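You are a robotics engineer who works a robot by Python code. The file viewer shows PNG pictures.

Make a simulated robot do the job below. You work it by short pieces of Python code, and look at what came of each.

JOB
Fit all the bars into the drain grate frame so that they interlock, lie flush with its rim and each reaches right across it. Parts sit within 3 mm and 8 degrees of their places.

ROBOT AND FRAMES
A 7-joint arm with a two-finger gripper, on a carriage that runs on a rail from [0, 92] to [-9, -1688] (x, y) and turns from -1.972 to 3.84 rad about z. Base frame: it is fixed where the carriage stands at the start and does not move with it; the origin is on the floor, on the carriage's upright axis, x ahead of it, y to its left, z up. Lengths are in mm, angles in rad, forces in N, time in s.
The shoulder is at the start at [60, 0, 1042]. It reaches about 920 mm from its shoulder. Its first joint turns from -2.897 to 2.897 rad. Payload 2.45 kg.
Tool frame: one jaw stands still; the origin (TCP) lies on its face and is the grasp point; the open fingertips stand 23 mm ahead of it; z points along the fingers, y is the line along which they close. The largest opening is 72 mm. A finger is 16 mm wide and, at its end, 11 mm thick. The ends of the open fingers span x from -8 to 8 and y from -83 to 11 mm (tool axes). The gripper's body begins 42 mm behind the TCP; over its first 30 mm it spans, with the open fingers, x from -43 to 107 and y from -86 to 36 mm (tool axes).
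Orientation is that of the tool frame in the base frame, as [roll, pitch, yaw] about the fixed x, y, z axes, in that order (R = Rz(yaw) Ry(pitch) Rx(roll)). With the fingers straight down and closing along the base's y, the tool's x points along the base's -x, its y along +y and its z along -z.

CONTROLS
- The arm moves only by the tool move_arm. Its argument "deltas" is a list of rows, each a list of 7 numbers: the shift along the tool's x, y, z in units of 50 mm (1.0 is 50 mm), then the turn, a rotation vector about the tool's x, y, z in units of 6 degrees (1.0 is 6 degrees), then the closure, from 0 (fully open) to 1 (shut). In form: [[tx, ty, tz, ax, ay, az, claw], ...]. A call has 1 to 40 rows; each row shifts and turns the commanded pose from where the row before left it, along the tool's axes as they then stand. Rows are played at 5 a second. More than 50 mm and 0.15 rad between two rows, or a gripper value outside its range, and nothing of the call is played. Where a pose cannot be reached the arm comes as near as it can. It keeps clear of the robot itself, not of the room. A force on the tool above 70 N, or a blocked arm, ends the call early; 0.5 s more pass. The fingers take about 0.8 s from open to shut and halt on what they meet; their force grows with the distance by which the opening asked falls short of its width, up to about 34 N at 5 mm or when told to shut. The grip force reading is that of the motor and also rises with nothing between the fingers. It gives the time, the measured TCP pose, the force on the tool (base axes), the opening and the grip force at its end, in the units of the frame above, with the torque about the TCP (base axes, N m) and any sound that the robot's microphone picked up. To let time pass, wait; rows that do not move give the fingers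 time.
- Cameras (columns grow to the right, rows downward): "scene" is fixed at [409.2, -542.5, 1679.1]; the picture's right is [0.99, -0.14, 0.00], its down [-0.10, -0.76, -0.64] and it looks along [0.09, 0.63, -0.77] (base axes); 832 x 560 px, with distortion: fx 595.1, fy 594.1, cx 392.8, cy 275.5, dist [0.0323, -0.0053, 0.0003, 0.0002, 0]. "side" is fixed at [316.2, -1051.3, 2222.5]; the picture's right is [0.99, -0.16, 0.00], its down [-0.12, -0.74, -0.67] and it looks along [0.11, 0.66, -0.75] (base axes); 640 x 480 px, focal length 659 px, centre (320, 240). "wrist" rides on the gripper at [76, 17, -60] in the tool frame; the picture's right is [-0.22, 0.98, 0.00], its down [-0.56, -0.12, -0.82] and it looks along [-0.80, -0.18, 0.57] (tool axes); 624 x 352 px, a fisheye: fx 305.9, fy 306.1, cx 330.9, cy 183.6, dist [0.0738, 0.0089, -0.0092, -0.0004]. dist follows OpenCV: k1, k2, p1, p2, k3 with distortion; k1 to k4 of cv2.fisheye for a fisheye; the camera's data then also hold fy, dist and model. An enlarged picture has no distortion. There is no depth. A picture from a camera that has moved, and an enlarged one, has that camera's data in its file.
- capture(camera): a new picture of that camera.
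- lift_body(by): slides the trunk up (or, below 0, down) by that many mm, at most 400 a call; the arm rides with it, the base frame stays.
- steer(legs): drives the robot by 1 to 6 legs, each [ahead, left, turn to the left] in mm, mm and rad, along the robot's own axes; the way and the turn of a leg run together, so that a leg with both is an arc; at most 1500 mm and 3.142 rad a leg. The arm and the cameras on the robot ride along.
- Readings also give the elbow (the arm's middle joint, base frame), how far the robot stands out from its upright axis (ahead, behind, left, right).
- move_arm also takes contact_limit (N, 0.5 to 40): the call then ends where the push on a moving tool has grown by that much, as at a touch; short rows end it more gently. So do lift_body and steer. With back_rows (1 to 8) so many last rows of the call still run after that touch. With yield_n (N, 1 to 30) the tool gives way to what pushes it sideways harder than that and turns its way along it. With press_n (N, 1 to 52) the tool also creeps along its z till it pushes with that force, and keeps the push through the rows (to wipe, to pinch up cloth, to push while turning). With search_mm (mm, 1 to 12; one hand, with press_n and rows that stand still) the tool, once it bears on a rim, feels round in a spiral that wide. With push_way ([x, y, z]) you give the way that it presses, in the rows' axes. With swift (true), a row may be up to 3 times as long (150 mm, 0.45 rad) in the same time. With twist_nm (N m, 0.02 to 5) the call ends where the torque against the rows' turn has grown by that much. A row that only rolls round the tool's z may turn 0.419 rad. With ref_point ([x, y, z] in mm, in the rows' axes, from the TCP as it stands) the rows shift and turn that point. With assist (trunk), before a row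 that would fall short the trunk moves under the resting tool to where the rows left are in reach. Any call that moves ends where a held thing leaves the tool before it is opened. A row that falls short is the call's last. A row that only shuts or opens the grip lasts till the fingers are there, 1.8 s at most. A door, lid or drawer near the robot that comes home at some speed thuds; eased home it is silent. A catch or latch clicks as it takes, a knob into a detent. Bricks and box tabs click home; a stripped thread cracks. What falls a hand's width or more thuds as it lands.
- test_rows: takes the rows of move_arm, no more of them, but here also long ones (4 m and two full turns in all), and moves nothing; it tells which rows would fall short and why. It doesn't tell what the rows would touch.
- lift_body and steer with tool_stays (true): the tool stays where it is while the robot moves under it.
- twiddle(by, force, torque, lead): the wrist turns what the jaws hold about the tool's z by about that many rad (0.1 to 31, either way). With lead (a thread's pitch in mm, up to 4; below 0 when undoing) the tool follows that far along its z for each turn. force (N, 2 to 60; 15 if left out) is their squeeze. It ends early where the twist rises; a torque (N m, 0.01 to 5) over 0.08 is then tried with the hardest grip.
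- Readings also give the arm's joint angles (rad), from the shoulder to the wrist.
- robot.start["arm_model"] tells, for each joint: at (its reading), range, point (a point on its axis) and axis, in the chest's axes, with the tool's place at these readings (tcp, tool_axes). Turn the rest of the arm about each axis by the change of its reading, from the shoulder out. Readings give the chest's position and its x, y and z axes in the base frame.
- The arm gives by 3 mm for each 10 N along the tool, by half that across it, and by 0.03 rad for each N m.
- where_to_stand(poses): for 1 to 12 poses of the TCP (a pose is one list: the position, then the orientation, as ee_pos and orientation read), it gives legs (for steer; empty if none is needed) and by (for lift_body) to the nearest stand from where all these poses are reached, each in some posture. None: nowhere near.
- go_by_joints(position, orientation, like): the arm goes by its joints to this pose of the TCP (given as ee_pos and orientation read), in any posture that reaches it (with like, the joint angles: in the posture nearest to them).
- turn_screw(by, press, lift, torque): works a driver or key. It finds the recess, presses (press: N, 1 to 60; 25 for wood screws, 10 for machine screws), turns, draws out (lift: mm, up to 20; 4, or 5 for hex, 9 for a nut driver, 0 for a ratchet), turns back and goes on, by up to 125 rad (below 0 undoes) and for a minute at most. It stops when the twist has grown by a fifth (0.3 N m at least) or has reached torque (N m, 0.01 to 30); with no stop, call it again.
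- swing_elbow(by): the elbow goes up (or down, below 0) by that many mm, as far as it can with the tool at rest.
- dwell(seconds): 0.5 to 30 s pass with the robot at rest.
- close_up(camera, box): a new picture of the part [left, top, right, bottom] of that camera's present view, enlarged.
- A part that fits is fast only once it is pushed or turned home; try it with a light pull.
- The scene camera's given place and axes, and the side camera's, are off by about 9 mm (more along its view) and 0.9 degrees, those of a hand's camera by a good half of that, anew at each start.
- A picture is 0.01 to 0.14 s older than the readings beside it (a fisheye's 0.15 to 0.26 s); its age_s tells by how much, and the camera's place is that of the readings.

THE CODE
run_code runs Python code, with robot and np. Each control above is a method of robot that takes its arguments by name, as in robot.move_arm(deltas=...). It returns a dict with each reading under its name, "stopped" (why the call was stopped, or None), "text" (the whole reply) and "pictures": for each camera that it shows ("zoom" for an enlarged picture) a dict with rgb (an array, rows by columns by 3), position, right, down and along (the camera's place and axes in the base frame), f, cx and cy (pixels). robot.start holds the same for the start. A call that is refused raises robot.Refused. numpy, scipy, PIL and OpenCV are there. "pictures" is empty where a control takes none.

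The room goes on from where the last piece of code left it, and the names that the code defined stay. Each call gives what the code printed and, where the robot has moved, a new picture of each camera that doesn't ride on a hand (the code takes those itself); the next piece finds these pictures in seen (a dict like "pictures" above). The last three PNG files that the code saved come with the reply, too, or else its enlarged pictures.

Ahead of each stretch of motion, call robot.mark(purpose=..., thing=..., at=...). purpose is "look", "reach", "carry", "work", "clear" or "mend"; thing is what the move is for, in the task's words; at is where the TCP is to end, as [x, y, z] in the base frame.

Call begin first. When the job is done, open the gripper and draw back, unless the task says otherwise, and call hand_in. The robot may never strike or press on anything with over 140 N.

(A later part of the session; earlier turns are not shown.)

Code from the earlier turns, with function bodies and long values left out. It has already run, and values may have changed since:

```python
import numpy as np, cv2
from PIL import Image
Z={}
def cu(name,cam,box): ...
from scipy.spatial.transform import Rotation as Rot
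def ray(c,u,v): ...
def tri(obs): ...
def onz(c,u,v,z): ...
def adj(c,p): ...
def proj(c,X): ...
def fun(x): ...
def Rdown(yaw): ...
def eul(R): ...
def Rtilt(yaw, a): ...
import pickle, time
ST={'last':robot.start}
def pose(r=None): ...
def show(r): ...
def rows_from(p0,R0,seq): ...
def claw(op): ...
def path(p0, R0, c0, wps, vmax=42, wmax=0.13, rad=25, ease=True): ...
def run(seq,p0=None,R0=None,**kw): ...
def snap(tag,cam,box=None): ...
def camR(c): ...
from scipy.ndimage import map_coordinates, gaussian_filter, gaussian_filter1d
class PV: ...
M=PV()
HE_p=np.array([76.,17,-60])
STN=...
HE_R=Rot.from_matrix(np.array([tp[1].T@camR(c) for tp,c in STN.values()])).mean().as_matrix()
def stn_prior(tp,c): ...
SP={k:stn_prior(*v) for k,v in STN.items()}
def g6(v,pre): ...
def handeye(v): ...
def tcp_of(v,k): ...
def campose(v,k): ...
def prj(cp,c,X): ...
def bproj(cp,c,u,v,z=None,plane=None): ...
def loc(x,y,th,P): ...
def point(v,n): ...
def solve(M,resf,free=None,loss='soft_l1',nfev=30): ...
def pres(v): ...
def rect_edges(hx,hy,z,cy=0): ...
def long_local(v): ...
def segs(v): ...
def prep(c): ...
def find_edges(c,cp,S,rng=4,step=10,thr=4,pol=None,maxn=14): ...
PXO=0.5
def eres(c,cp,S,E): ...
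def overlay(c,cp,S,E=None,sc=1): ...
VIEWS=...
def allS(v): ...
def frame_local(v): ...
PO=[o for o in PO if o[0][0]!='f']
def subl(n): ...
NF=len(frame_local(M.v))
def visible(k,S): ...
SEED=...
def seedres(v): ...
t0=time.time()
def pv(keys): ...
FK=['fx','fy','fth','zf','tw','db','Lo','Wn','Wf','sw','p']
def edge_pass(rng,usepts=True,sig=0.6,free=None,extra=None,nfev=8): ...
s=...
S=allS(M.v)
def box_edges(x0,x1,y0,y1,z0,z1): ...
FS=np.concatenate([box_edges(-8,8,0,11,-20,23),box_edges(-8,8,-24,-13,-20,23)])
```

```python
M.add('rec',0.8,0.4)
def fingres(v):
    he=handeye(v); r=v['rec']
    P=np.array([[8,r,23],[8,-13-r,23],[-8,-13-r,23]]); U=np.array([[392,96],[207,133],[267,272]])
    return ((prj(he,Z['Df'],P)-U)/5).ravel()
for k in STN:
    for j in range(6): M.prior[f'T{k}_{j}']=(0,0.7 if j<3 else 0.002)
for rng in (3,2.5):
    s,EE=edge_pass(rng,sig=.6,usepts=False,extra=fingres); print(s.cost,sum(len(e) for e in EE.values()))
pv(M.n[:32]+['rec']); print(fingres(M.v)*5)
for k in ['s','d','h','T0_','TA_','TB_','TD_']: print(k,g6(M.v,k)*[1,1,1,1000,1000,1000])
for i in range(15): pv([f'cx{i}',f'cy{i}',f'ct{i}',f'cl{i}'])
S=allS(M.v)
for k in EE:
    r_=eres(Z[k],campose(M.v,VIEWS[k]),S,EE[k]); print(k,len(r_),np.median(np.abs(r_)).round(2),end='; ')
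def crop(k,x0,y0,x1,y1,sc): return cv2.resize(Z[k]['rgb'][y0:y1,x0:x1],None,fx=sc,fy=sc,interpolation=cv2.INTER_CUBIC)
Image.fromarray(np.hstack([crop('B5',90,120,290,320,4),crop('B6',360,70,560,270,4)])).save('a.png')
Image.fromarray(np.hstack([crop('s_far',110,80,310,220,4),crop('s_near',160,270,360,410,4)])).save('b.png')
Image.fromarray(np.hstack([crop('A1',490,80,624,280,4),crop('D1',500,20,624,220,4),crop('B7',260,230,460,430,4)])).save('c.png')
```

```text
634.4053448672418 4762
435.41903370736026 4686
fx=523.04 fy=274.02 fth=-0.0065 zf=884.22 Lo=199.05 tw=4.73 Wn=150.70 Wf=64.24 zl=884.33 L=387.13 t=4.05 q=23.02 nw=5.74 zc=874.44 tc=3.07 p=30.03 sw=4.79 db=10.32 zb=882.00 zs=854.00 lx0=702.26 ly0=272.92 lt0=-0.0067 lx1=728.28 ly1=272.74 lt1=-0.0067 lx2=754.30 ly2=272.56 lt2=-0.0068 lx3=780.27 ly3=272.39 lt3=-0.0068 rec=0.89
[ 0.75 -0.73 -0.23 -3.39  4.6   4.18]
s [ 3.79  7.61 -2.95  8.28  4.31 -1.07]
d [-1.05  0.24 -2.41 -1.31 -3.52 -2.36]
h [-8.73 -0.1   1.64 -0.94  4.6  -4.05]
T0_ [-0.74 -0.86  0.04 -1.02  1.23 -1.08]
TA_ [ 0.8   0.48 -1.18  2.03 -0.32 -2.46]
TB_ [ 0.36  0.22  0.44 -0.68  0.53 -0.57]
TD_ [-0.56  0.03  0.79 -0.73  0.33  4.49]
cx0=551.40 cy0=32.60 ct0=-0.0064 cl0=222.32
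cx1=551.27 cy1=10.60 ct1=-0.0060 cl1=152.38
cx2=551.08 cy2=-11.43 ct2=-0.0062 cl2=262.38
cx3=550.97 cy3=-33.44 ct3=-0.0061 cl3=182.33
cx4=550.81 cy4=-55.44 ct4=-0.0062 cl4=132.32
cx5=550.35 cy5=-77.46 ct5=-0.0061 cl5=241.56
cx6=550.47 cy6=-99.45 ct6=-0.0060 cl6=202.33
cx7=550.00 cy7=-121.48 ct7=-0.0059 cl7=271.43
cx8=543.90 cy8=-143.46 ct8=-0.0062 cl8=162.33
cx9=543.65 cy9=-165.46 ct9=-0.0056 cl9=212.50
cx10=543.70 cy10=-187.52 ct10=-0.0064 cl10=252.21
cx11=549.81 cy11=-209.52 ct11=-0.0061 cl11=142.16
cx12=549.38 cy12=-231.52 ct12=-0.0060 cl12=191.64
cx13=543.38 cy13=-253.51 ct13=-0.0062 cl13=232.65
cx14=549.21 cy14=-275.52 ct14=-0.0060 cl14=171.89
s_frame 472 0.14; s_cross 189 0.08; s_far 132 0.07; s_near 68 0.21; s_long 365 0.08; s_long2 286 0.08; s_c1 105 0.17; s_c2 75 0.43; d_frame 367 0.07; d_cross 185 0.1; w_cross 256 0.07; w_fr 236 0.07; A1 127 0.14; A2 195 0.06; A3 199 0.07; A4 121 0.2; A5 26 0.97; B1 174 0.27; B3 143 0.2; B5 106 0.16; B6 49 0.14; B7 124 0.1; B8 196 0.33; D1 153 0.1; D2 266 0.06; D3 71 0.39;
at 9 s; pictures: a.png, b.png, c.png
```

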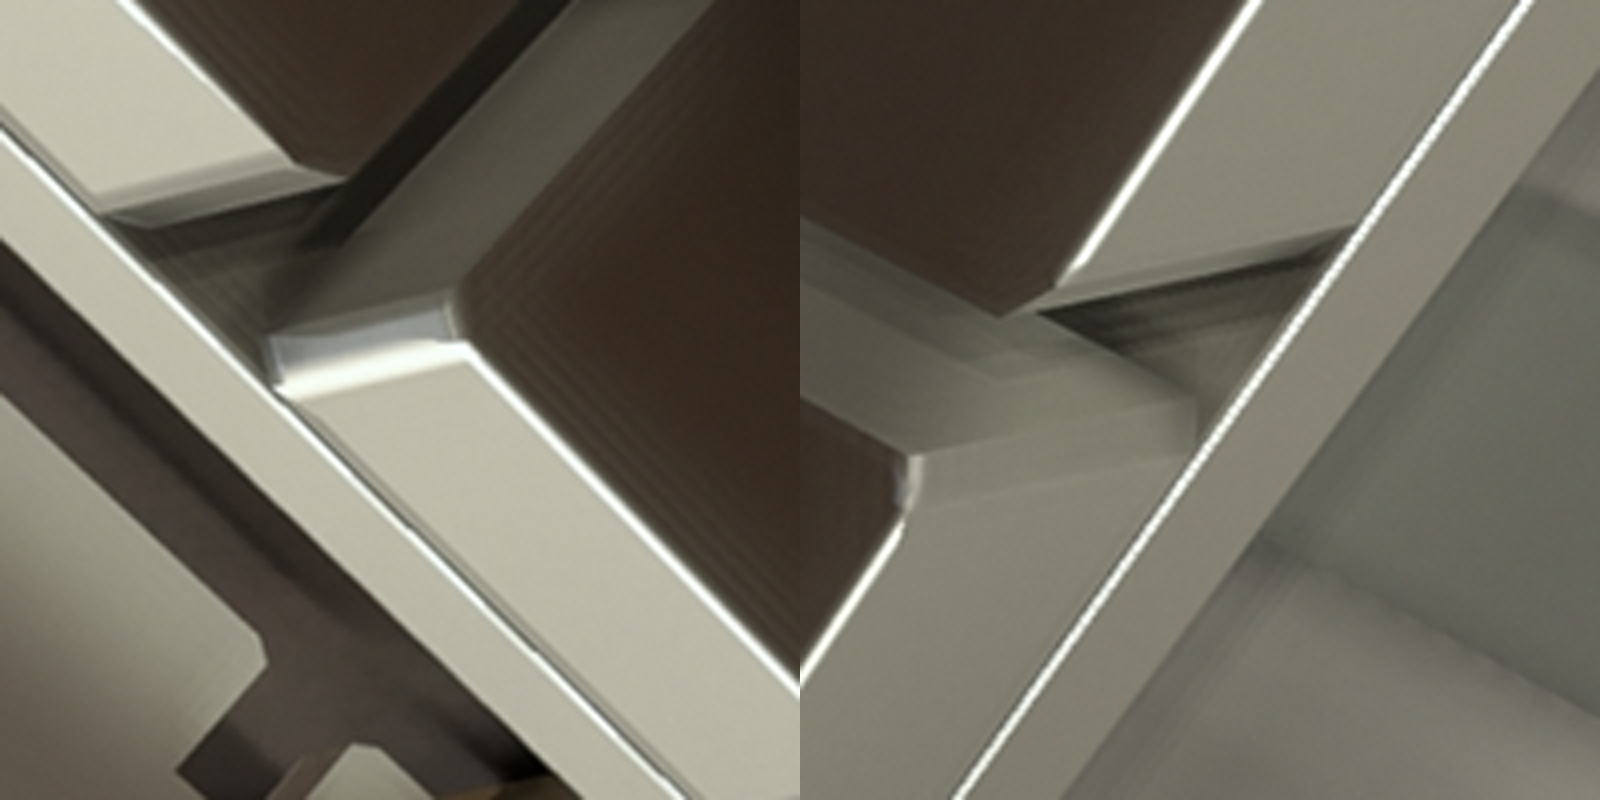

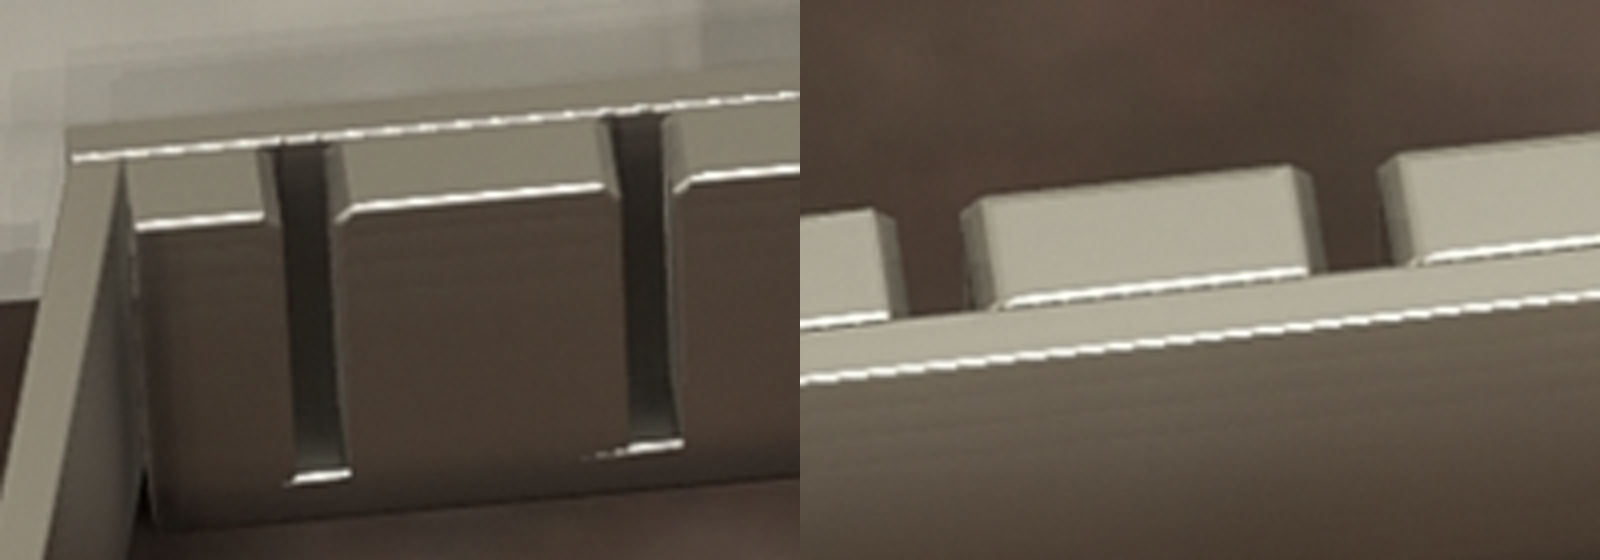

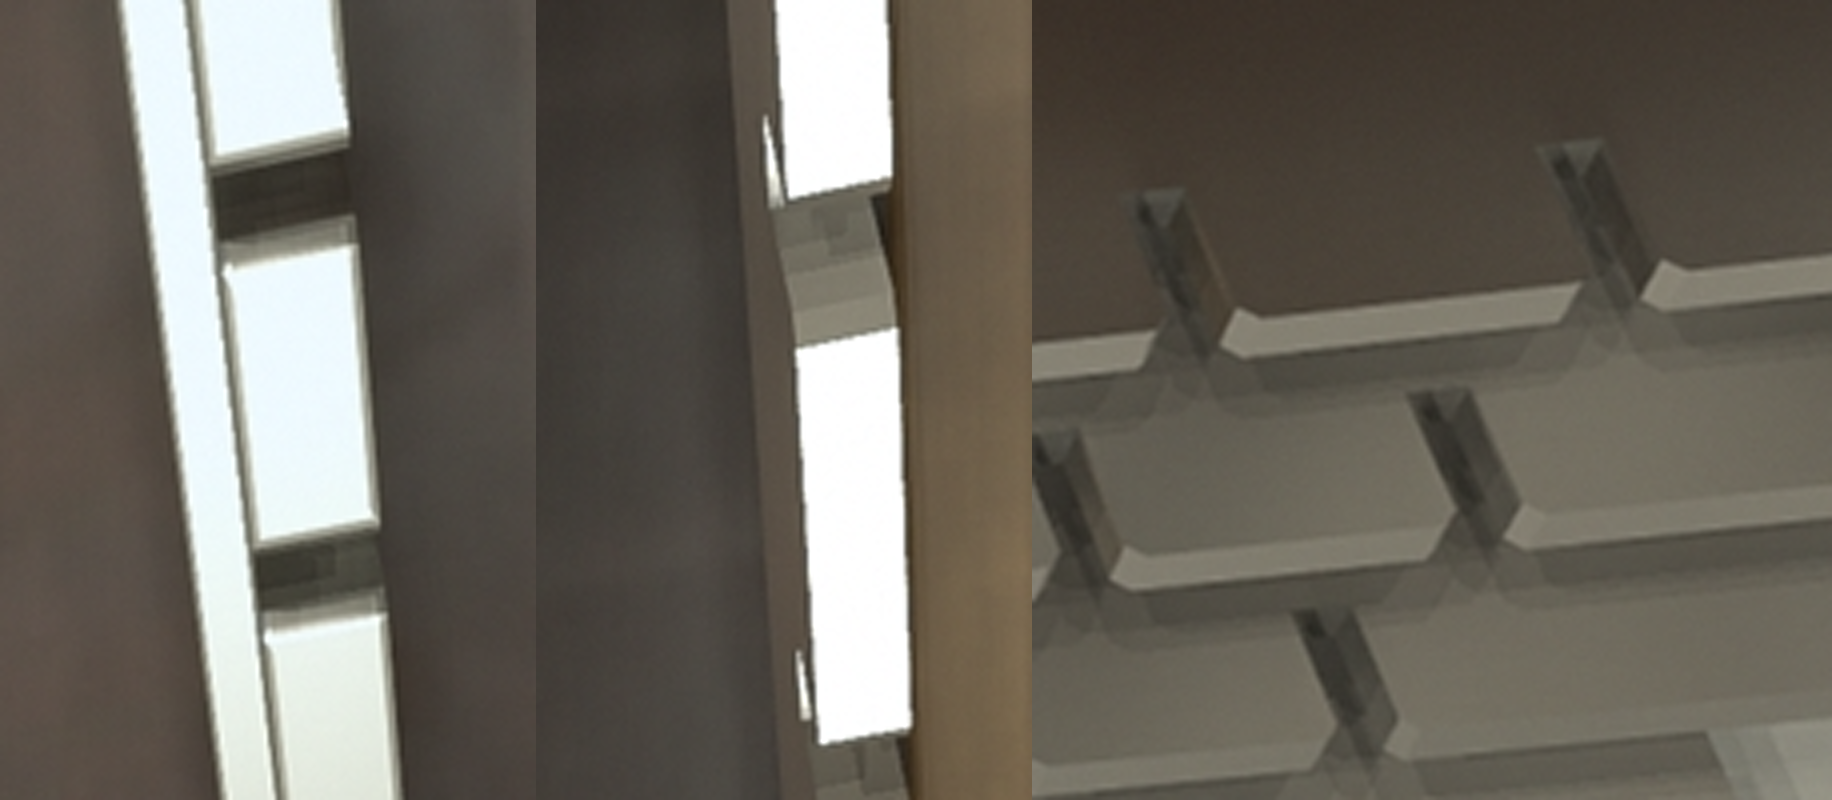

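```python
for i in range(15): M.v[f'cx{i}']=551.38-0.148*i
s,EE=edge_pass(2.5,sig=.6,usepts=False,extra=fingres)
pv(M.n[:32]+['rec'])
print(np.array([[M.v[f'cx{i}'],M.v[f'cy{i}'],M.v[f'ct{i}']*1000,M.v[f'cl{i}']] for i in range(15)]).T)
def CPk(k): return campose(M.v,VIEWS.get(k,k[0] if k[0]!='w' else '0'))
def tri2(obs):
    A=np.zeros((3,3));b=np.zeros(3);L=[]
    for k,u,w in obs:
        cp=CPk(k);c=Z[k]; d=cp[1]@np.array([(u-c['cx'])/c['f'],(w-c['cy'])/c['f'],1]); d/=np.linalg.norm(d); Mx=np.eye(3)-np.outer(d,d); A+=Mx;b+=Mx@cp[0]; L.append((cp[0],d))
    X=np.linalg.solve(A,b); return X,np.array([np.linalg.norm(np.cross(X-p,d)) for p,d in L])
print('wall',tri2([('s_long2',697,333),('w_l',173,543),('D2',1579-1248,532)]),tri2([('s_long2',697,333),('w_l',173,543)]))
print('rail near top-left corners',tri2([('s_rack',126,208),('w_l',584,126)]),tri2([('s_rack',138,262),('w_l',522,143)]))
print('rail far',tri2([('s_long',159,253),('B7',184,223)]),tri2([('s_long',163,278),('B7',129,229)]))
print('bar bottom far end',bproj(CPk('B7'),Z['B7'],510,185,plane=(np.array([M.v['lx0']-2+1.3,0,0]),np.array([1.,0,0]))))
print('bar near end bottom',bproj(CPk('s_long2'),Z['s_long2'],358,509,plane=(np.array([0,M.v['ly0']-193.5,0]),np.array([0,1.,0]))))
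print('frame bottom',bproj(CPk('s_long2'),Z['s_long2'],150,552,plane=(np.array([0,M.v['fy']-199-0.8,0]),np.array([0,1.,0]))))
print('cross bottom',bproj(CPk('s_c1'),Z['s_c1'],690,88,plane=(np.array([0,M.v['cy0']-1.5-.7,0]),np.array([0,1.,0]))))
print('cross notch',[bproj(CPk('s_c1'),Z['s_c1'],u,w,plane=(np.array([0,M.v['cy2']-1.5,0]),np.array([0,1.,0]))) for u,w in [(162,263),(178,261),(270,250),(286,248),(377,238),(393,236),(486,226),(501,224)]])
print('cross rack top',tri2([('s_c1',172,91),('A1',425,222)]),tri2([('s_c1',213,87),('A1',458,264)]))
print('table far',[bproj(CPk('s_frame'),Z['s_frame'],u,w,z=850) for u,w in [(45,97),(590,51)]])
Image.fromarray(np.hstack([crop('s_c1',130,220,330,340,4),crop('B7',90,160,210,280,4)])).save('a.png')
pickle.dump((M.v,M.prior,M.n,SP,HE_R),open('model.pk','wb'))
```

```text
fx=523.03 fy=274.03 fth=-0.0065 zf=884.23 Lo=199.06 tw=4.73 Wn=150.71 Wf=64.24 zl=884.34 L=387.14 t=4.05 q=23.02 nw=5.74 zc=874.45 tc=3.07 p=30.03 sw=4.79 db=10.32 zb=882.00 zs=854.00 lx0=702.27 ly0=272.92 lt0=-0.0067 lx1=728.28 ly1=272.75 lt1=-0.0067 lx2=754.31 ly2=272.57 lt2=-0.0068 lx3=780.27 ly3=272.39 lt3=-0.0068 rec=0.89
[[ 551.39  551.26  551.08  550.97  550.8   550.34  550.47  550.    543.9   543.65  543.7   549.81  549.38  543.38  549.21]
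 [  32.59   10.6   -11.44  -33.44  -55.44  -77.46  -99.46 -121.49 -143.45 -165.45 -187.52 -209.54 -231.53 -253.52 -275.53]
 [  -6.42   -6.02   -6.23   -6.13   -6.18   -6.09   -5.98   -5.9    -5.9    -5.74   -6.28   -6.07   -5.99   -6.31   -6.02]
 [ 222.33  152.39  262.39  182.34  132.32  241.56  202.33  271.43  162.33  212.5   252.21  142.16  191.64  232.65  171.89]]
wall (array([802.71, 100.55, 892.66]), array([0.48, 0.1 , 0.42])) (array([802.05, 100.13, 893.06]), array([0.17, 0.17]))
rail near top-left corners (array([690.36, 170.33, 860.26]), array([0.59, 0.59])) (array([687.72, 153.64, 865.09]), array([0.45, 0.45]))
rail far (array([690.24, 388.48, 862.37]), array([0.22, 0.22])) (array([688.81, 375.35, 862.82]), array([0.08, 0.08]))
bar bottom far end [701.57 466.47 854.81]
bar near end bottom [700.8   79.42 853.98]
frame bottom [637.4   74.23 851.53]
cross bottom [663.06  30.39 855.36]
cross notch [array([504.06, -12.94, 864.62]), array([508.45, -12.94, 864.67]), array([533.79, -12.94, 864.67]), array([538.2 , -12.94, 864.72]), array([563.41, -12.94, 864.29]), array([567.85, -12.94, 864.33]), array([593.78, -12.94, 863.78]), array([597.96, -12.94, 863.89])]
cross rack top (array([511.25,  38.86, 866.25]), array([4.8, 4.8])) (array([527.27,  44.52, 862.4 ]), array([0.34, 0.34]))
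table far [array([365.2 , 492.69, 850.  ]), array([792.28, 487.75, 850.  ])]
at 9 s; pictures: a.png
```

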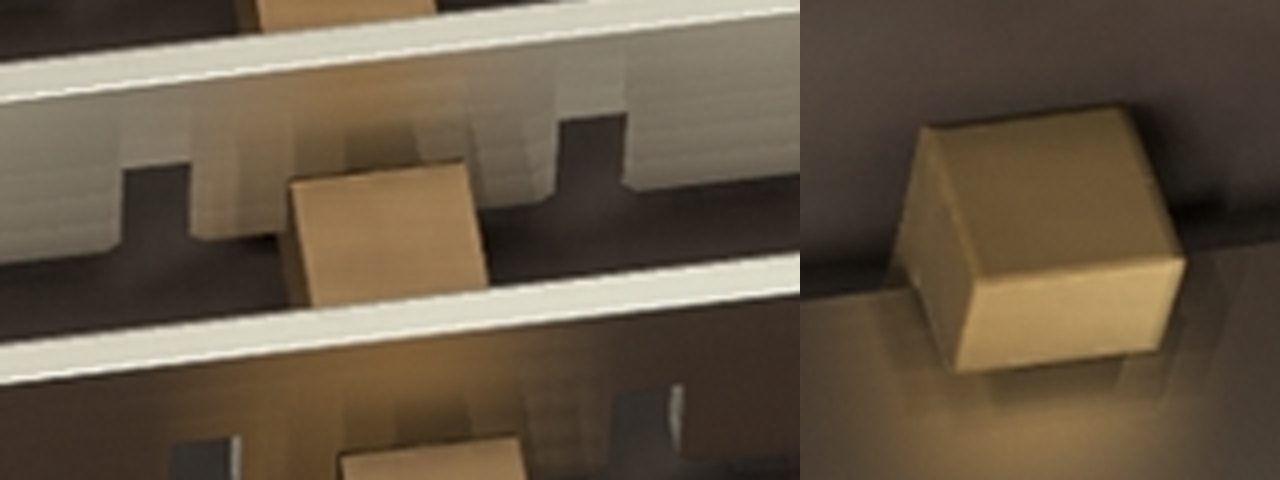

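```python
p0,R0=pose()
for x in (730,740,750,757,765,775,783):
    for a in (0,4):
        seq=path(p0,R0,ST['c'],[([x,272,925],Rtilt(np.pi/2,np.radians(a)),claw(13)),([x,272,892],Rtilt(np.pi/2,np.radians(a)),claw(13))])
        t=robot.test_rows(deltas=rows_from(p0,R0,seq)); print(x,a,t['text'][:400].replace('\n',' | '))
cu('s_hand2','scene',[430,45,570,200]);
```

```text
730 0 every row is in reach
730 4 every row is in reach
740 0 every row is in reach
740 4 every row is in reach
750 0 every row is in reach
750 4 every row is in reach
757 0 every row is in reach
757 4 every row is in reach
765 0 every row is in reach
765 4 every row is in reach
775 0 would fall short: row 4 (row 4: the arm is stretched; short by 15.0 mm and 0.0 rad; no clear posture reaches the last pose from here; it does with the tool turned by [0.367, -0.367, 0.0] rad about the base axes; with assist the robot looks for a place from which the rows are in reach)
775 4 every row is in reach
783 0 would fall short: row 4 (row 4: the arm is stretched; short by 28.0 mm and 0.0 rad; no clear posture reaches the last pose from here; it does with the tool turned by [0.367, -0.367, 0.0] rad about the base axes; with assist the robot looks for a place from which the rows are in reach)
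783 4 every row is in reach
s_hand2 3.65 times; it has an f, cx and cy of its own (563, 832, 3)
at 9 s; pictures: scene, side, 093_zoom.png
```

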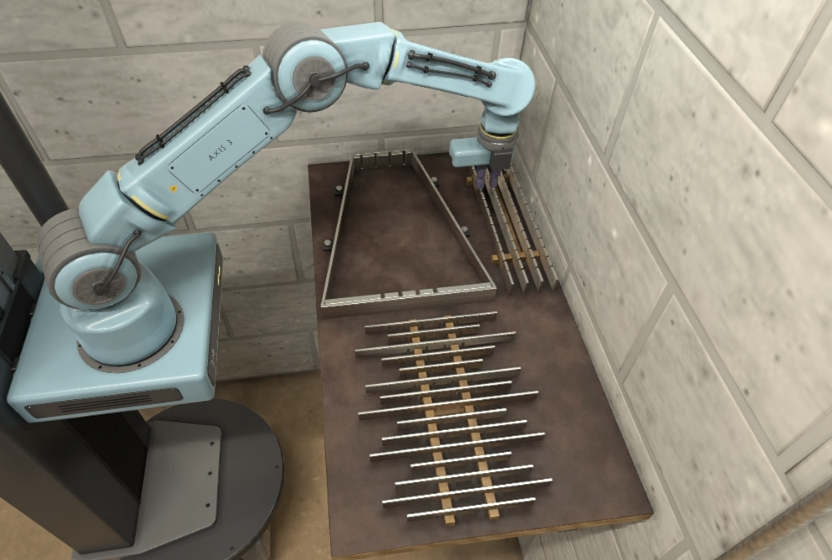

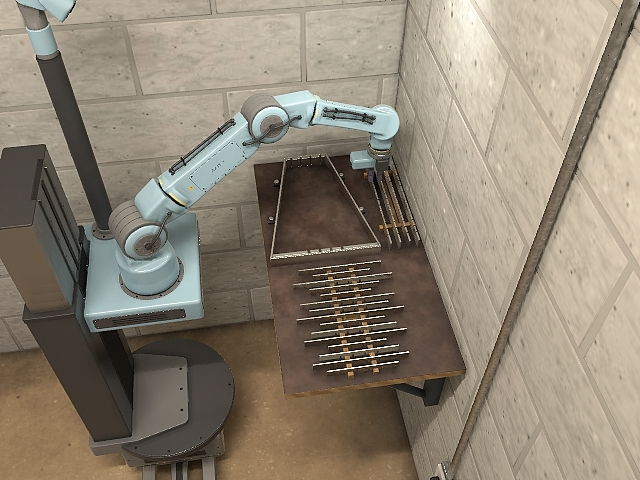

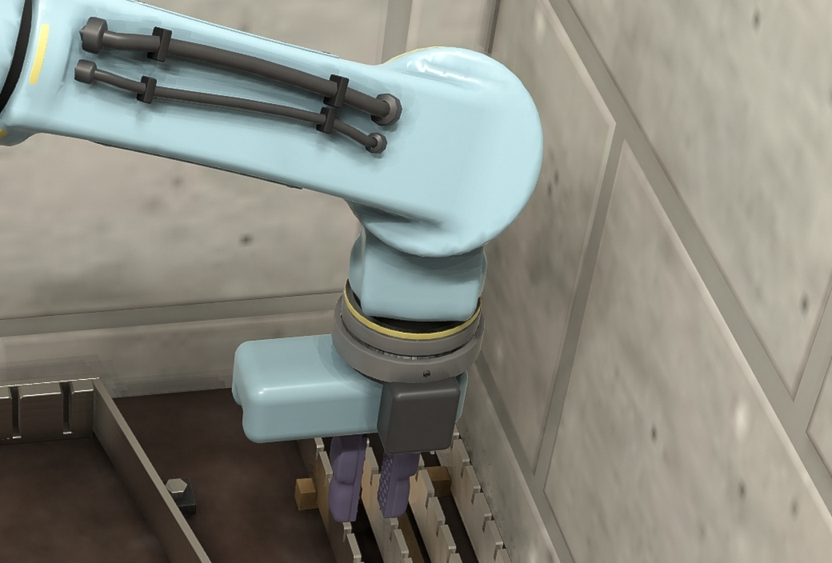

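```python
cp=campose(M.v,'s'); c=Z['s_hand2']; tp,tR=tcp_of(M.v,'D'); print(tp)
for u,w in [(543,140),(484,330),(332,325),(487,265),(468,390)]:
    for dy in (-35,0):
        print((u,w),dy,bproj(cp,c,u,w,plane=(tp+[0,dy,0],np.array([0,1.,0])))-tp)
print(ST['last']['stands out'])
cu('d_hand2','side',[340,90,430,200]); cp=campose(M.v,'d')
```

```text
[699.7  271.47 964.92]
(543, 140) -35 [ 34.76 -35.   204.99]
(543, 140) 0 [ 49.35   0.   182.02]
(484, 330) -35 [ 24.67 -35.   109.63]
(484, 330) 0 [38.8   0.   82.33]
(332, 325) -35 [-46.49 -35.   119.93]
(332, 325) 0 [-35.59   0.    93.1 ]
(487, 265) -35 [ 20.41 -35.   144.71]
(487, 265) 0 [ 34.34   0.   119.  ]
(468, 390) -35 [ 22.42 -35.    76.14]
(468, 390) 0 [36.45  0.   47.32]
[753.0, 228.0, 291.0, 1986.0]
d_hand2 4.36 times; it has an f, cx and cy of its own (480, 640, 3)
at 9 s; pictures: 095_zoom.png
```

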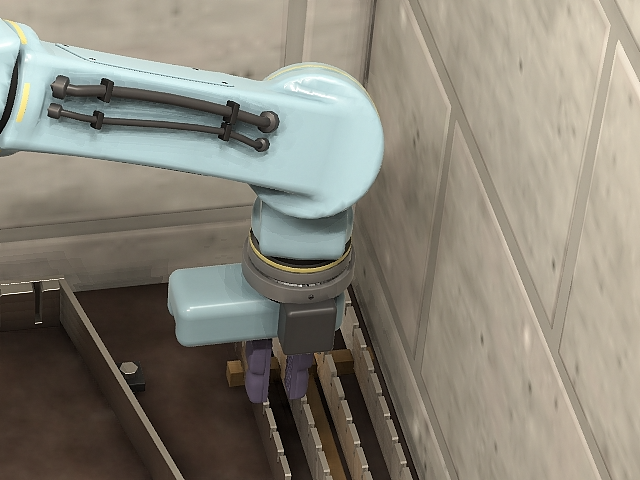

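```python
def T(p,R): m=np.eye(4); m[:3,:3]=R; m[:3,3]=p; return m
def dT(a,b): return np.r_[a[:3,3]-b[:3,3], Rot.from_matrix(a[:3,:3]@b[:3,:3].T).as_rotvec()*1000]
E_=lambda e: Rot.from_euler('xyz',e).as_matrix()
reads=[T([309.0,-126.8,1201.5],E_([3.141,0,-3.141])),T(*Z['A']['tcp']),T(*Z['B']['tcp']),T(*Z['D']['tcp'])]
tg=[T([420,60,1070],Rdown(np.pi)),T([475,265,1015],Rdown(np.pi)),T([700,272,965],Rdown(np.pi/2))]
tr=[T([308.7+.8,-213.7+87.2,158.6+1042.6],Rdown(np.pi))]+[T(*tcp_of(M.v,k)) for k in 'ABD']
C=tr[0]
for k in range(3):
    d=np.linalg.inv(reads[k])@tg[k]; C=C@d
    print('true-chain',dT(tr[k+1],C),' true-rel',dT(tr[k+1],tr[k]@d),' true-target',dT(tr[k+1],tg[k]),' read-true',dT(reads[k+1],tr[k+1]))
```

```text
true-chain [ 0.3   0.77 -1.26  2.66  3.31  0.73]  true-rel [ 0.3   0.77 -1.26  2.66  3.31  0.73]  true-target [ 0.91  0.93 -1.67  2.07  3.31  0.14]  read-true [-0.71 -0.13  1.57 -1.48  0.69  2.45]
true-chain [ 0.43  1.02 -1.41 -0.27  4.5   2.13]  true-rel [ 0.46  0.06 -0.52 -2.93  1.18  1.4 ]  true-target [ 1.71  0.13 -1.74 -1.46  0.49 -1.05]  read-true [-0.41 -0.43 -0.06  0.86 -1.49  0.46]
true-chain [-0.44  0.66 -2.21  1.97  4.61  4.49]  true-rel [-0.64 -0.82  0.21  2.25  0.12  2.35]  true-target [-0.3  -0.53 -0.08  1.38  1.61  1.89]  read-true [-0.3   0.73 -0.82  1.62 -0.02 -4.69]
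at 9 s; pictures: none, as the robot has not moved
```

```python
tp,tR=tcp_of(M.v,'D')
Rg=Rdown(np.pi/2+M.v['lt0']); gx,gy,gz=M.v['lx0']+2.0,M.v['ly0'],891.3
robot.mark(purpose='reach',thing='first long bar',at=[gx,gy,gz])
seq=path(tp,tR,ST['c'],[([gx+3,gy,925],Rg,claw(13)),([gx+3,gy,gz+2],Rg,claw(13))],vmax=22)
seq+=[(np.array([gx+0.8,gy,gz]),Rg,claw(11)),(np.array([gx,gy,gz]),Rg,claw(7)),(np.array([gx,gy,gz]),Rg,1.0)]
r=run(seq,tp,tR)
c=snap('E','wrist'); Image.fromarray(c['rgb']).save('a.png')
for nm,box in [('E1',[230,0,400,170]),('E2',[350,0,624,260]),('E3',[20,40,260,280])]: snap(nm,'wrist',box)
Image.fromarray(np.hstack([Z['E3']['rgb'],Z['E1']['rgb'],Z['E2']['rgb']])).save('b.png')
snap('Es','scene',[450,180,590,300]); Image.fromarray(Z['Es']['rgb']).save('c.png')
```

```text
t 11.6 p [705.  272.5 890.9] yaw 89.61 zaxis(mrad) [ 2.59 -1.02] F [-2.7 -0.2 -0.3] M [-0.04, 0.08, 0.12] open 3.9 gf 32.3 stop None
at 12 s; pictures: scene, side, a.png, b.png, c.png
```

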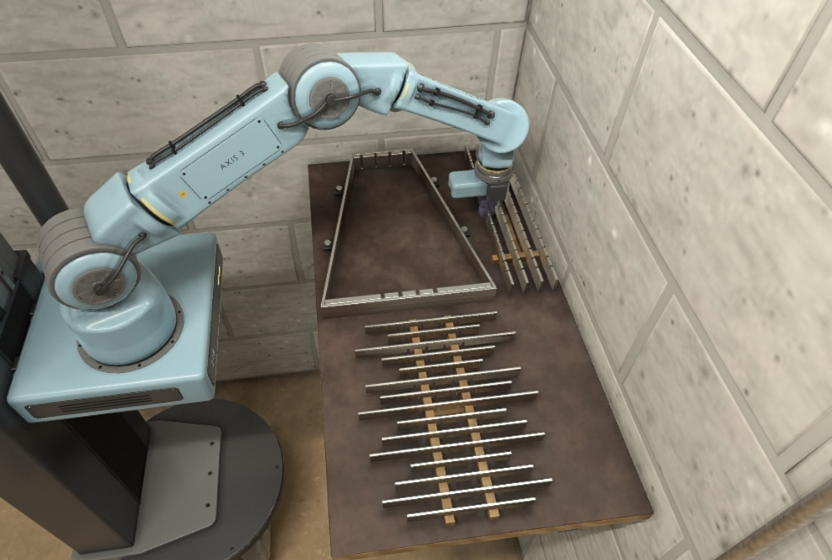

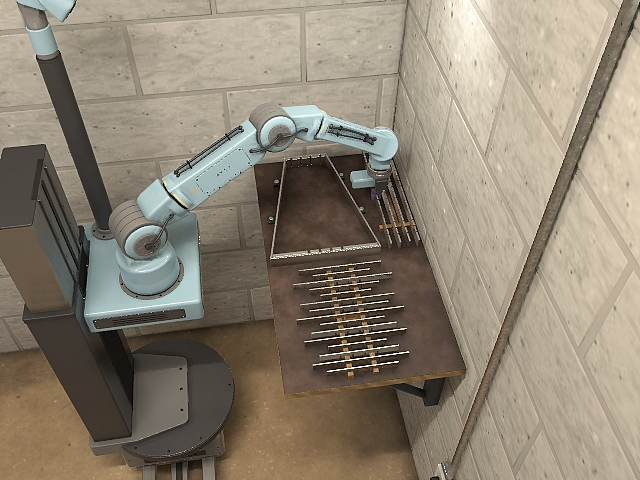

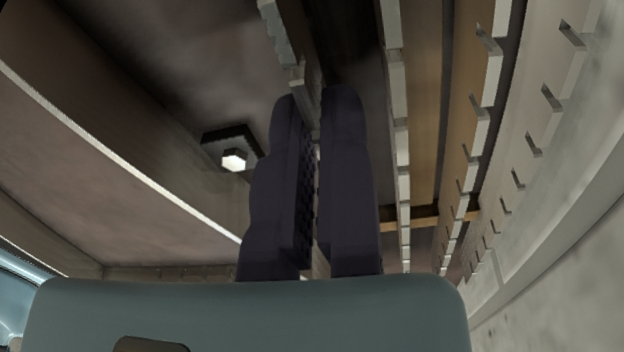

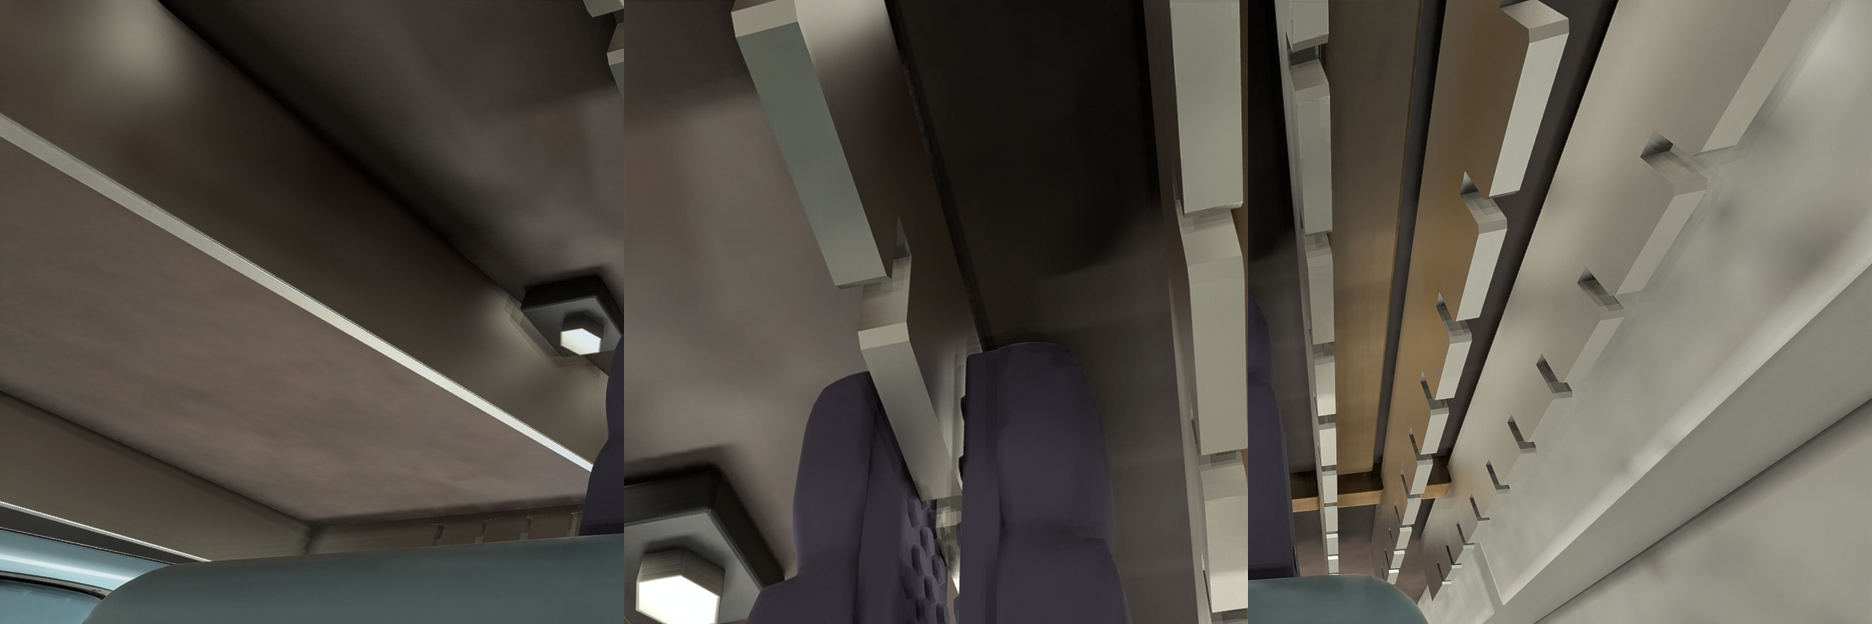

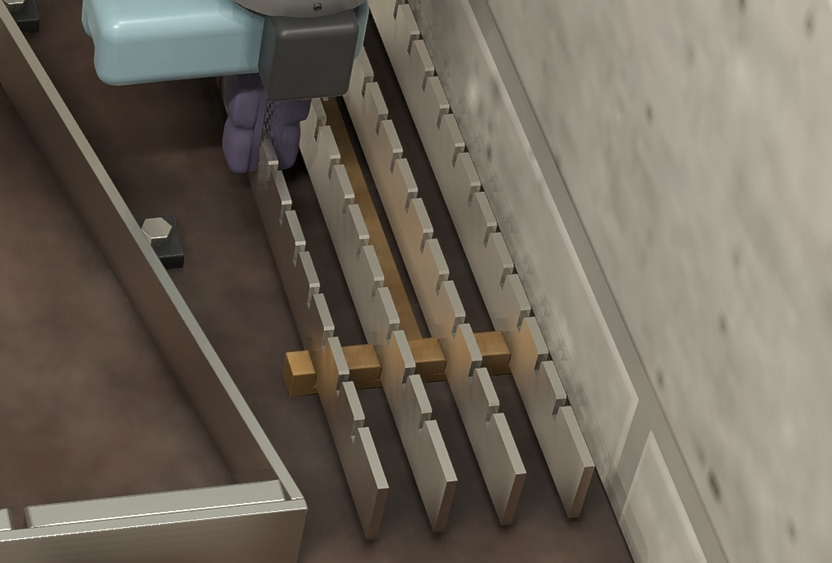

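```python
def Tz(x,y,z,th): return T([x,y,z],Rot.from_rotvec([0,0,th]).as_matrix())
def ap(Tm,P): return P@Tm[:3,:3].T+Tm[:3,3]
def extrude(prof,t,maxlen=45):
    E=[]; n=len(prof)
    for i in range(n):
        a=np.array(prof[i],float); b=np.array(prof[(i+1)%n],float); E.append([[a[0],-t/2,a[1]],[a[0],t/2,a[1]]])
        L=np.linalg.norm(b-a)
        if L<2: continue
        m=int(np.ceil(L/maxlen))
        for k in range(m):
            p=a+(b-a)*k/m; q=a+(b-a)*(k+1)/m
            for y in (-t/2,t/2): E.append([[p[0],y,p[1]],[q[0],y,q[1]]])
    return np.array(E)
def bar_geom(L,t,h,xs,w,top):
    # origin: middle of the top edge; x along, z up
    prof=[(-L/2,0)]
    for x in xs: prof+=[(x-w/2-1,0),(x-w/2,-1),(x-w/2,-10),(x+w/2,-10),(x+w/2,-1),(x+w/2+1,0)]
    prof+=[(L/2,0),(L/2,-h),(-L/2,-h)]
    b=[-L/2]+[u for x in xs for u in (x-w/2,x+w/2)]+[L/2]
    B=[[[-L/2,-t/2,-h],[L/2,t/2,-10]]]
    for k in range(len(xs)+1):
        B.append([[b[2*k],-t/2,-11],[b[2*k+1],t/2,-1]]); B.append([[b[2*k]+1,-t/2,-2],[b[2*k+1]-1,t/2,0]])
    B=np.array(B,float); E=extrude(prof,t)
    if not top: E[...,2]=-h-E[...,2]; B[...,2]=(-h-B[...,2])[:,::-1]
    return {'E':E,'B':B}
Q=M.v['q']; PCH=M.v['p']
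GL=bar_geom(387.14,4.03,30,[(k-7)*Q for k in range(15)],3.75,True)
def GC(L): return bar_geom(L,3.03,20,[(j-1.5)*PCH for j in range(4)],4.7,False)
v=M.v; TF=Tz(v['fx'],v['fy'],v['zf'],v['fth'])
fe=frame_local(v)-[0,0,v['zf']]
Lo=v['Lo']; fb=[[[-151,-Lo,-34],[151,-Lo+4.7,0]],[[-64,Lo-4.7,-34],[64,Lo,0]]]
for s_,W in ((-1,143),(1,62)):
    b=[-W]+[u for j in range(4) for u in ((j-1.5)*PCH-2.4,(j-1.5)*PCH+2.4)]+[W]; ys=sorted([s_*(Lo-4.7),s_*(Lo-15.05)])
    for k in range(5): fb.append([[b[2*k],ys[0],-34],[b[2*k+1],ys[1],-0.5]])
OBJ={'frame':{'T':TF,'E':fe,'B':np.array(fb,float)}}
kk=(v['Wn']-v['Wf'])/(2*Lo)
for s_ in (-1,1):
    OBJ[f'side{s_}']={'T':TF@Tz(s_*((v['Wn']+v['Wf'])/2-2.42),0,0,s_*np.arctan(kk)),'E':np.zeros((0,2,3)),'B':np.array([[[-2.3,-200,-34],[2.3,200,0]]])}
for i in range(4): OBJ[f'L{i}']=dict(GL,T=Tz(v[f'lx{i}'],v[f'ly{i}'],v['zl'],v[f'lt{i}']+np.pi/2))
CORD=[4,11,1,8,14,3,12,6,9,0,13,5,10,2,7]
for rank,i in enumerate(CORD):
    L=132.33+10.005*rank; OBJ[f'C{i}']=dict(GC(L),T=Tz(551.38-0.141*i,v[f'cy{i}'],v['zc'],-0.0062),L=L)
def grip_boxes(op,wrist):
    B=[[[-8.3,0,-45],[8.3,13,23.3]],[[-8.3,-op-13,-45],[8.3,-op,23.3]],[[-9,0,-45],[9,18,3]],[[-9,-op-18,-45],[9,-op,3]]]
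    if not wrist: B+=[[[-28,-82,-92],[28,36,-40]],[[-46,-20,-92],[0,24,-40]],[[-40,-40,-140],[40,40,-85]],[[-56,-56,-238],[56,56,-135]],[[20,-5,-110],[110,40,-42]]]
    return np.array(B,float)
def occluded(o,P,occ,eps=0.12):
    hit=np.zeros(len(P),bool)
    for Tm,B in occ:
        if len(B)==0: continue
        Ti=np.linalg.inv(Tm); a=ap(Ti,o); d=ap(Ti,P)-a; d=np.where(np.abs(d)<1e-9,1e-9,d)
        lo,hi=B[:,0].min(0),B[:,1].max(0); t0=(lo-a)/d; t1=(hi-a)/d
        m=np.where((np.maximum(np.minimum(t0,t1).max(1),0)<np.minimum(np.maximum(t0,t1).min(1),1))&~hit)[0]
        if len(m)==0: continue
        t0=(B[None,:,0]+eps-a)/d[m,None]; t1=(B[None,:,1]-eps-a)/d[m,None]
        hit[m]=(np.maximum(np.minimum(t0,t1).max(2),0)<np.minimum(np.maximum(t0,t1).min(2),1)).any(1)
    return hit
def samples(c,cp,E,Tm,occ,step=14,margin=6):
    H,W=c['rgb'].shape[:2]
    if len(E)==0: return np.zeros((0,3)),np.zeros((0,3))
    S=ap(Tm,E); d=(S-cp[0])@cp[1]; ok=(d[...,2]>12).all(1)
    U=prj(cp,c,S.reshape(-1,3)).reshape(-1,2,2); L=np.linalg.norm(U[:,1]-U[:,0],axis=1)
    ok&=(L>5)&(U.max(1)>0).all(1)&(U.min(1)<[W,H]).all(1)
    P=[];D=[]
    for j in np.where(ok)[0]:
        n=int(np.clip(L[j]/step,1,8)); ts=(np.arange(n)+.5)/n
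        if n==1 and L[j]>12: ts=np.array([.35,.65])
        P.append(E[j,0]+ts[:,None]*(E[j,1]-E[j,0])); e=E[j,1]-E[j,0]; D.append(np.tile(e/np.linalg.norm(e),(len(ts),1)))
    if not P: return np.zeros((0,3)),np.zeros((0,3))
    P=np.concatenate(P);D=np.concatenate(D); Pw=ap(Tm,P); U=prj(cp,c,Pw)
    m=(U[:,0]>margin)&(U[:,0]<W-margin)&(U[:,1]>margin)&(U[:,1]<H-margin); P,D,Pw,U=P[m],D[m],Pw[m],U[m]
    m=~prep(c)['mask'][U[:,1].astype(int),U[:,0].astype(int)]; P,D,Pw=P[m],D[m],Pw[m]
    m=~occluded(cp[0],Pw,occ); return P[m],D[m]
def prep(c):
    if 'lg' not in c:
        im=c['rgb'].astype(np.float32); c['g']=gaussian_filter(im.mean(2),0.6); c['lg']=gaussian_filter(np.sqrt(im+8)*20,(0.6,0.6,0))
        b=gaussian_filter(im,(1,1,0)); m=((b[...,2]-b[...,1]>4)|(b[...,2]-b[...,0]>12))&(b.mean(2)<215)
        m=cv2.morphologyEx(m.astype(np.uint8),cv2.MORPH_OPEN,np.ones((5,5),np.uint8))
        c['mask']=cv2.dilate(m,np.ones((9,9),np.uint8))>0
    return c
def cands(c,U,N,rng,K=5,thr=2.0):
    off=np.arange(-rng-1.5,rng+1.51,0.5); Tn=np.stack([N[:,1],-N[:,0]],1)
    G=U[:,None,None,:]+off[None,:,None,None]*N[:,None,None,:]+np.array([-1.5,0,1.5])[None,None,:,None]*Tn[:,None,None,:]
    D=0
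    for ch in range(3):
        I=map_coordinates(c['lg'][...,ch],[G[...,1]-.5,G[...,0]-.5],order=1,mode='nearest').mean(2); D=D+(gaussian_filter1d(I,1.2,axis=1,order=1)*2)**2
    D=np.sqrt(D/3); pk=np.zeros_like(D); 
    pk[:,2:-2]=np.where((D[:,2:-2]>=D[:,1:-3])&(D[:,2:-2]>D[:,3:-1])&(D[:,2:-2]>thr),D[:,2:-2],0)
    idx=np.argsort(-pk,1)[:,:K]; rI=np.arange(len(U))[:,None]; st=pk[rI,idx]; idx=np.clip(idx,1,len(off)-2)
    den=D[rI,idx-1]-2*D[rI,idx]+D[rI,idx+1]; o=off[idx]+np.clip(0.25*(D[rI,idx-1]-D[rI,idx+1])/np.where(den<-1e-6,den,-1e9),-.5,.5)
    return o,st
HE=T(*handeye(M.v)); CAMS={k:campose(M.v,k) for k in 'sd'}
def dTm(x): return T(x[:3],Rot.from_rotvec(x[3:]*1e-3).as_matrix())
def track(imgs,Ttcp,held=None,Tin=None,op=4,free=(),sig_t=(1,1,1,3,3,4),sig_in=(.5,.2,.5,4,4,3),sig_o=None,static=None,sched=(1.6,0.9,0.45,0.22,0.12),verbose=True):
    # imgs: picture dicts. Unknown: tool pose (base axes), held pose in the tool (its own axes), free objects (own axes)
    names=[n for n in OBJ if n!=held and (static is None or n in static or n in free)]
    sg=np.array(list(sig_t)+(list(sig_in) if held else [])+[u for n in free for u in (sig_o or (1,1,.1,2,.3,5))],float); x=np.zeros(len(sg))
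    def poses(x):
        Tt=Ttcp.copy(); Tt[:3,3]+=x[:3]; Tt[:3,:3]=Rot.from_rotvec(x[3:6]*1e-3).as_matrix()@Ttcp[:3,:3]
        P={n:OBJ[n]['T'] for n in OBJ}; k=6
        if held: P[held]=Tt@Tin@dTm(x[6:12]); k=12
        for n in free: P[n]=OBJ[n]['T']@dTm(x[k:k+6]); k+=6
        Tc=Tt@HE; return Tt,P,{'wrist':(Tc[:3,3],Tc[:3,:3]),'scene':CAMS['s'],'side':CAMS['d']}
    for it,smm in enumerate(sched):
        Tt,P,cps=poses(x); G=[]
        for c in imgs:
            cp=cps[c['cam']]; occ=[(P[n],OBJ[n]['B']) for n in OBJ]+[(Tt,grip_boxes(op,c['cam']=='wrist'))]
            for n in (names if c['cam']=='wrist' else list(free))+([held] if held else []):
                p,d=samples(c,cp,OBJ[n]['E'],P[n],occ)
                if len(p): G.append((c,n,p,d))
        def uv(x):
            Tt,P,cps=poses(x); return np.concatenate([prj(cps[c['cam']],c,ap(P[n],p)) for c,n,p,d in G])
        U=uv(x); Tn=np.concatenate([prj(cps[c['cam']],c,ap(P[n],p+0.2*d)) for c,n,p,d in G])-U; Tn/=np.linalg.norm(Tn,axis=1)[:,None]; N=np.stack([-Tn[:,1],Tn[:,0]],1)
        ppm=np.concatenate([c['f']/((ap(P[n],p)-cps[c['cam']][0])@cps[c['cam']][1][:,2]) for c,n,p,d in G])
        J=np.stack([((uv(x+0.01*e)-U)*N).sum(1)/0.01 for e in np.eye(len(x))],1)
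        sp=np.maximum(smm*np.minimum(ppm,25),0.5); O=np.zeros((len(U),5)); St=np.zeros((len(U),5)); k=0
        for c,n,p,d in G:
            sl=slice(k,k+len(p)); k+=len(p); o,st=cands(c,U[sl],N[sl],float(np.clip(np.ceil(2.5*sp[sl].max()),3,50))); O[sl,:o.shape[1]]=o; St[sl,:o.shape[1]]=st
        W0=np.minimum(St,12)/12; dx=np.zeros(len(x))
        for em in range(14):
            s_=np.maximum(sp*(1-0.45*em/13),0.45); e=O-(J@dx)[:,None]; w=W0*np.exp(-0.5*(e/s_[:,None])**2); w=w/(w.sum(1,keepdims=True)+0.05)
            ww=w.sum(1)/s_**2/3; tgt=(w*O).sum(1)/np.maximum(w.sum(1),1e-9)
            Hm=J.T@(J*ww[:,None])+np.diag(1/sg**2); dx=np.linalg.solve(Hm,J.T@(ww*tgt)-x/sg**2)
        x=x+dx
    Tt,P,cps=poses(x); inl=((np.abs(O-(J@dx)[:,None])<np.maximum(0.8,0.08*ppm)[:,None])&(St>0)).any(1); q={}; k=0
    for c,n,p,d in G:
        key=c['tag']+(':h' if n==held else ':f' if n in free else ''); a=q.setdefault(key,[0,0]); a[0]+=int(inl[k:k+len(p)].sum()); a[1]+=len(p); k+=len(p)
    out=dict(T=Tt,P=P,x=x,sd=np.sqrt(np.diag(np.linalg.inv(Hm))),q=q,cps=cps,G=G,inl=inl,Tin=(np.linalg.inv(Tt)@P[held] if held else None))
    if verbose: print('x',x,'\nsd',out['sd'],'\n',q)
    return out
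def draw(out,c,sc=1):
    im=np.ascontiguousarray(c['rgb']).copy(); k=0
    if sc!=1: im=cv2.resize(im,None,fx=sc,fy=sc,interpolation=cv2.INTER_CUBIC)
    for c2,n,p,d in out['G']:
        if c2 is c:
            cp=out['cps'][c['cam']]; U=prj(cp,c,ap(out['P'][n],p)); Tn=prj(cp,c,ap(out['P'][n],p+.2*d))-U; Tn*=2.5/np.linalg.norm(Tn,axis=1)[:,None]
            for j in range(len(p)): cv2.line(im,tuple((((U[j]-Tn[j])*sc-.5)*16).astype(int)),tuple((((U[j]+Tn[j])*sc-.5)*16).astype(int)),(0,255,0) if out['inl'][k+j] else (255,0,0),1,cv2.LINE_AA,4)
        k+=len(p)
    return im
def sheet(ims,name):
    h=max(i.shape[0] for i in ims); Image.fromarray(np.hstack([np.pad(i,((0,h-i.shape[0]),(0,0),(0,0))) for i in ims])).save(name)
def prior_T(c): return T(*stn_prior(c['tcp'],c))
def fm(Tm): return np.r_[Tm[:3,3],Rot.from_matrix(Tm[:3,:3]).as_rotvec()*1000]
T0=prior_T(Z['E1']); t0=time.time()
o=track([Z[k] for k in ('E1','E2','E3','Es')],T0,free=('L0','L1','L2','L3'),sig_o=(.3,.5,.1,10,.5,2)); print(time.time()-t0)
print('tcp',o['T'][:3,3],dT(o['T'],T([gx,gy,gz],Rg)))
TinL=T([0,-2,7],np.diag([1.,-1,-1])); Tin=np.linalg.inv(o['T'])@o['P']['L0']; print('in hand',fm(np.linalg.inv(TinL)@Tin))
sheet([draw(o,Z[k]) for k in ('E3','E1','E2')],'a.png'); sheet([draw(o,Z['Es'],1.5)],'b.png')
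```

```text
x [-0.55 -0.42 -0.35 -0.84  0.38 -3.79 -0.04 -0.15  0.07 -1.48 -0.01  0.   -0.06  0.04  0.07  1.24 -0.12  0.47 -0.07  0.03  0.05  1.41 -0.02  0.27 -0.06 -0.03  0.03  2.07
  0.01  0.04] 
sd [0.03 0.05 0.03 0.41 0.26 0.29 0.05 0.03 0.05 1.49 0.46 0.34 0.05 0.03 0.05 0.92 0.43 0.3  0.06 0.04 0.05 1.32 0.42 0.34 0.05 0.04 0.05 1.44 0.39 0.34] 
 {'E1:f': [155, 176], 'E2:f': [521, 614], 'E3': [47, 153], 'E3:f': [8, 9], 'Es:f': [607, 627]}
1.715744972229004
tcp [704.38 271.09 891.32] [ 0.12 -1.83  0.02 -0.81 -3.54 -4.51]
in hand [ 1.77  0.01  0.1   2.07 -0.79  4.51]
at 12 s; pictures: a.png, b.png
```

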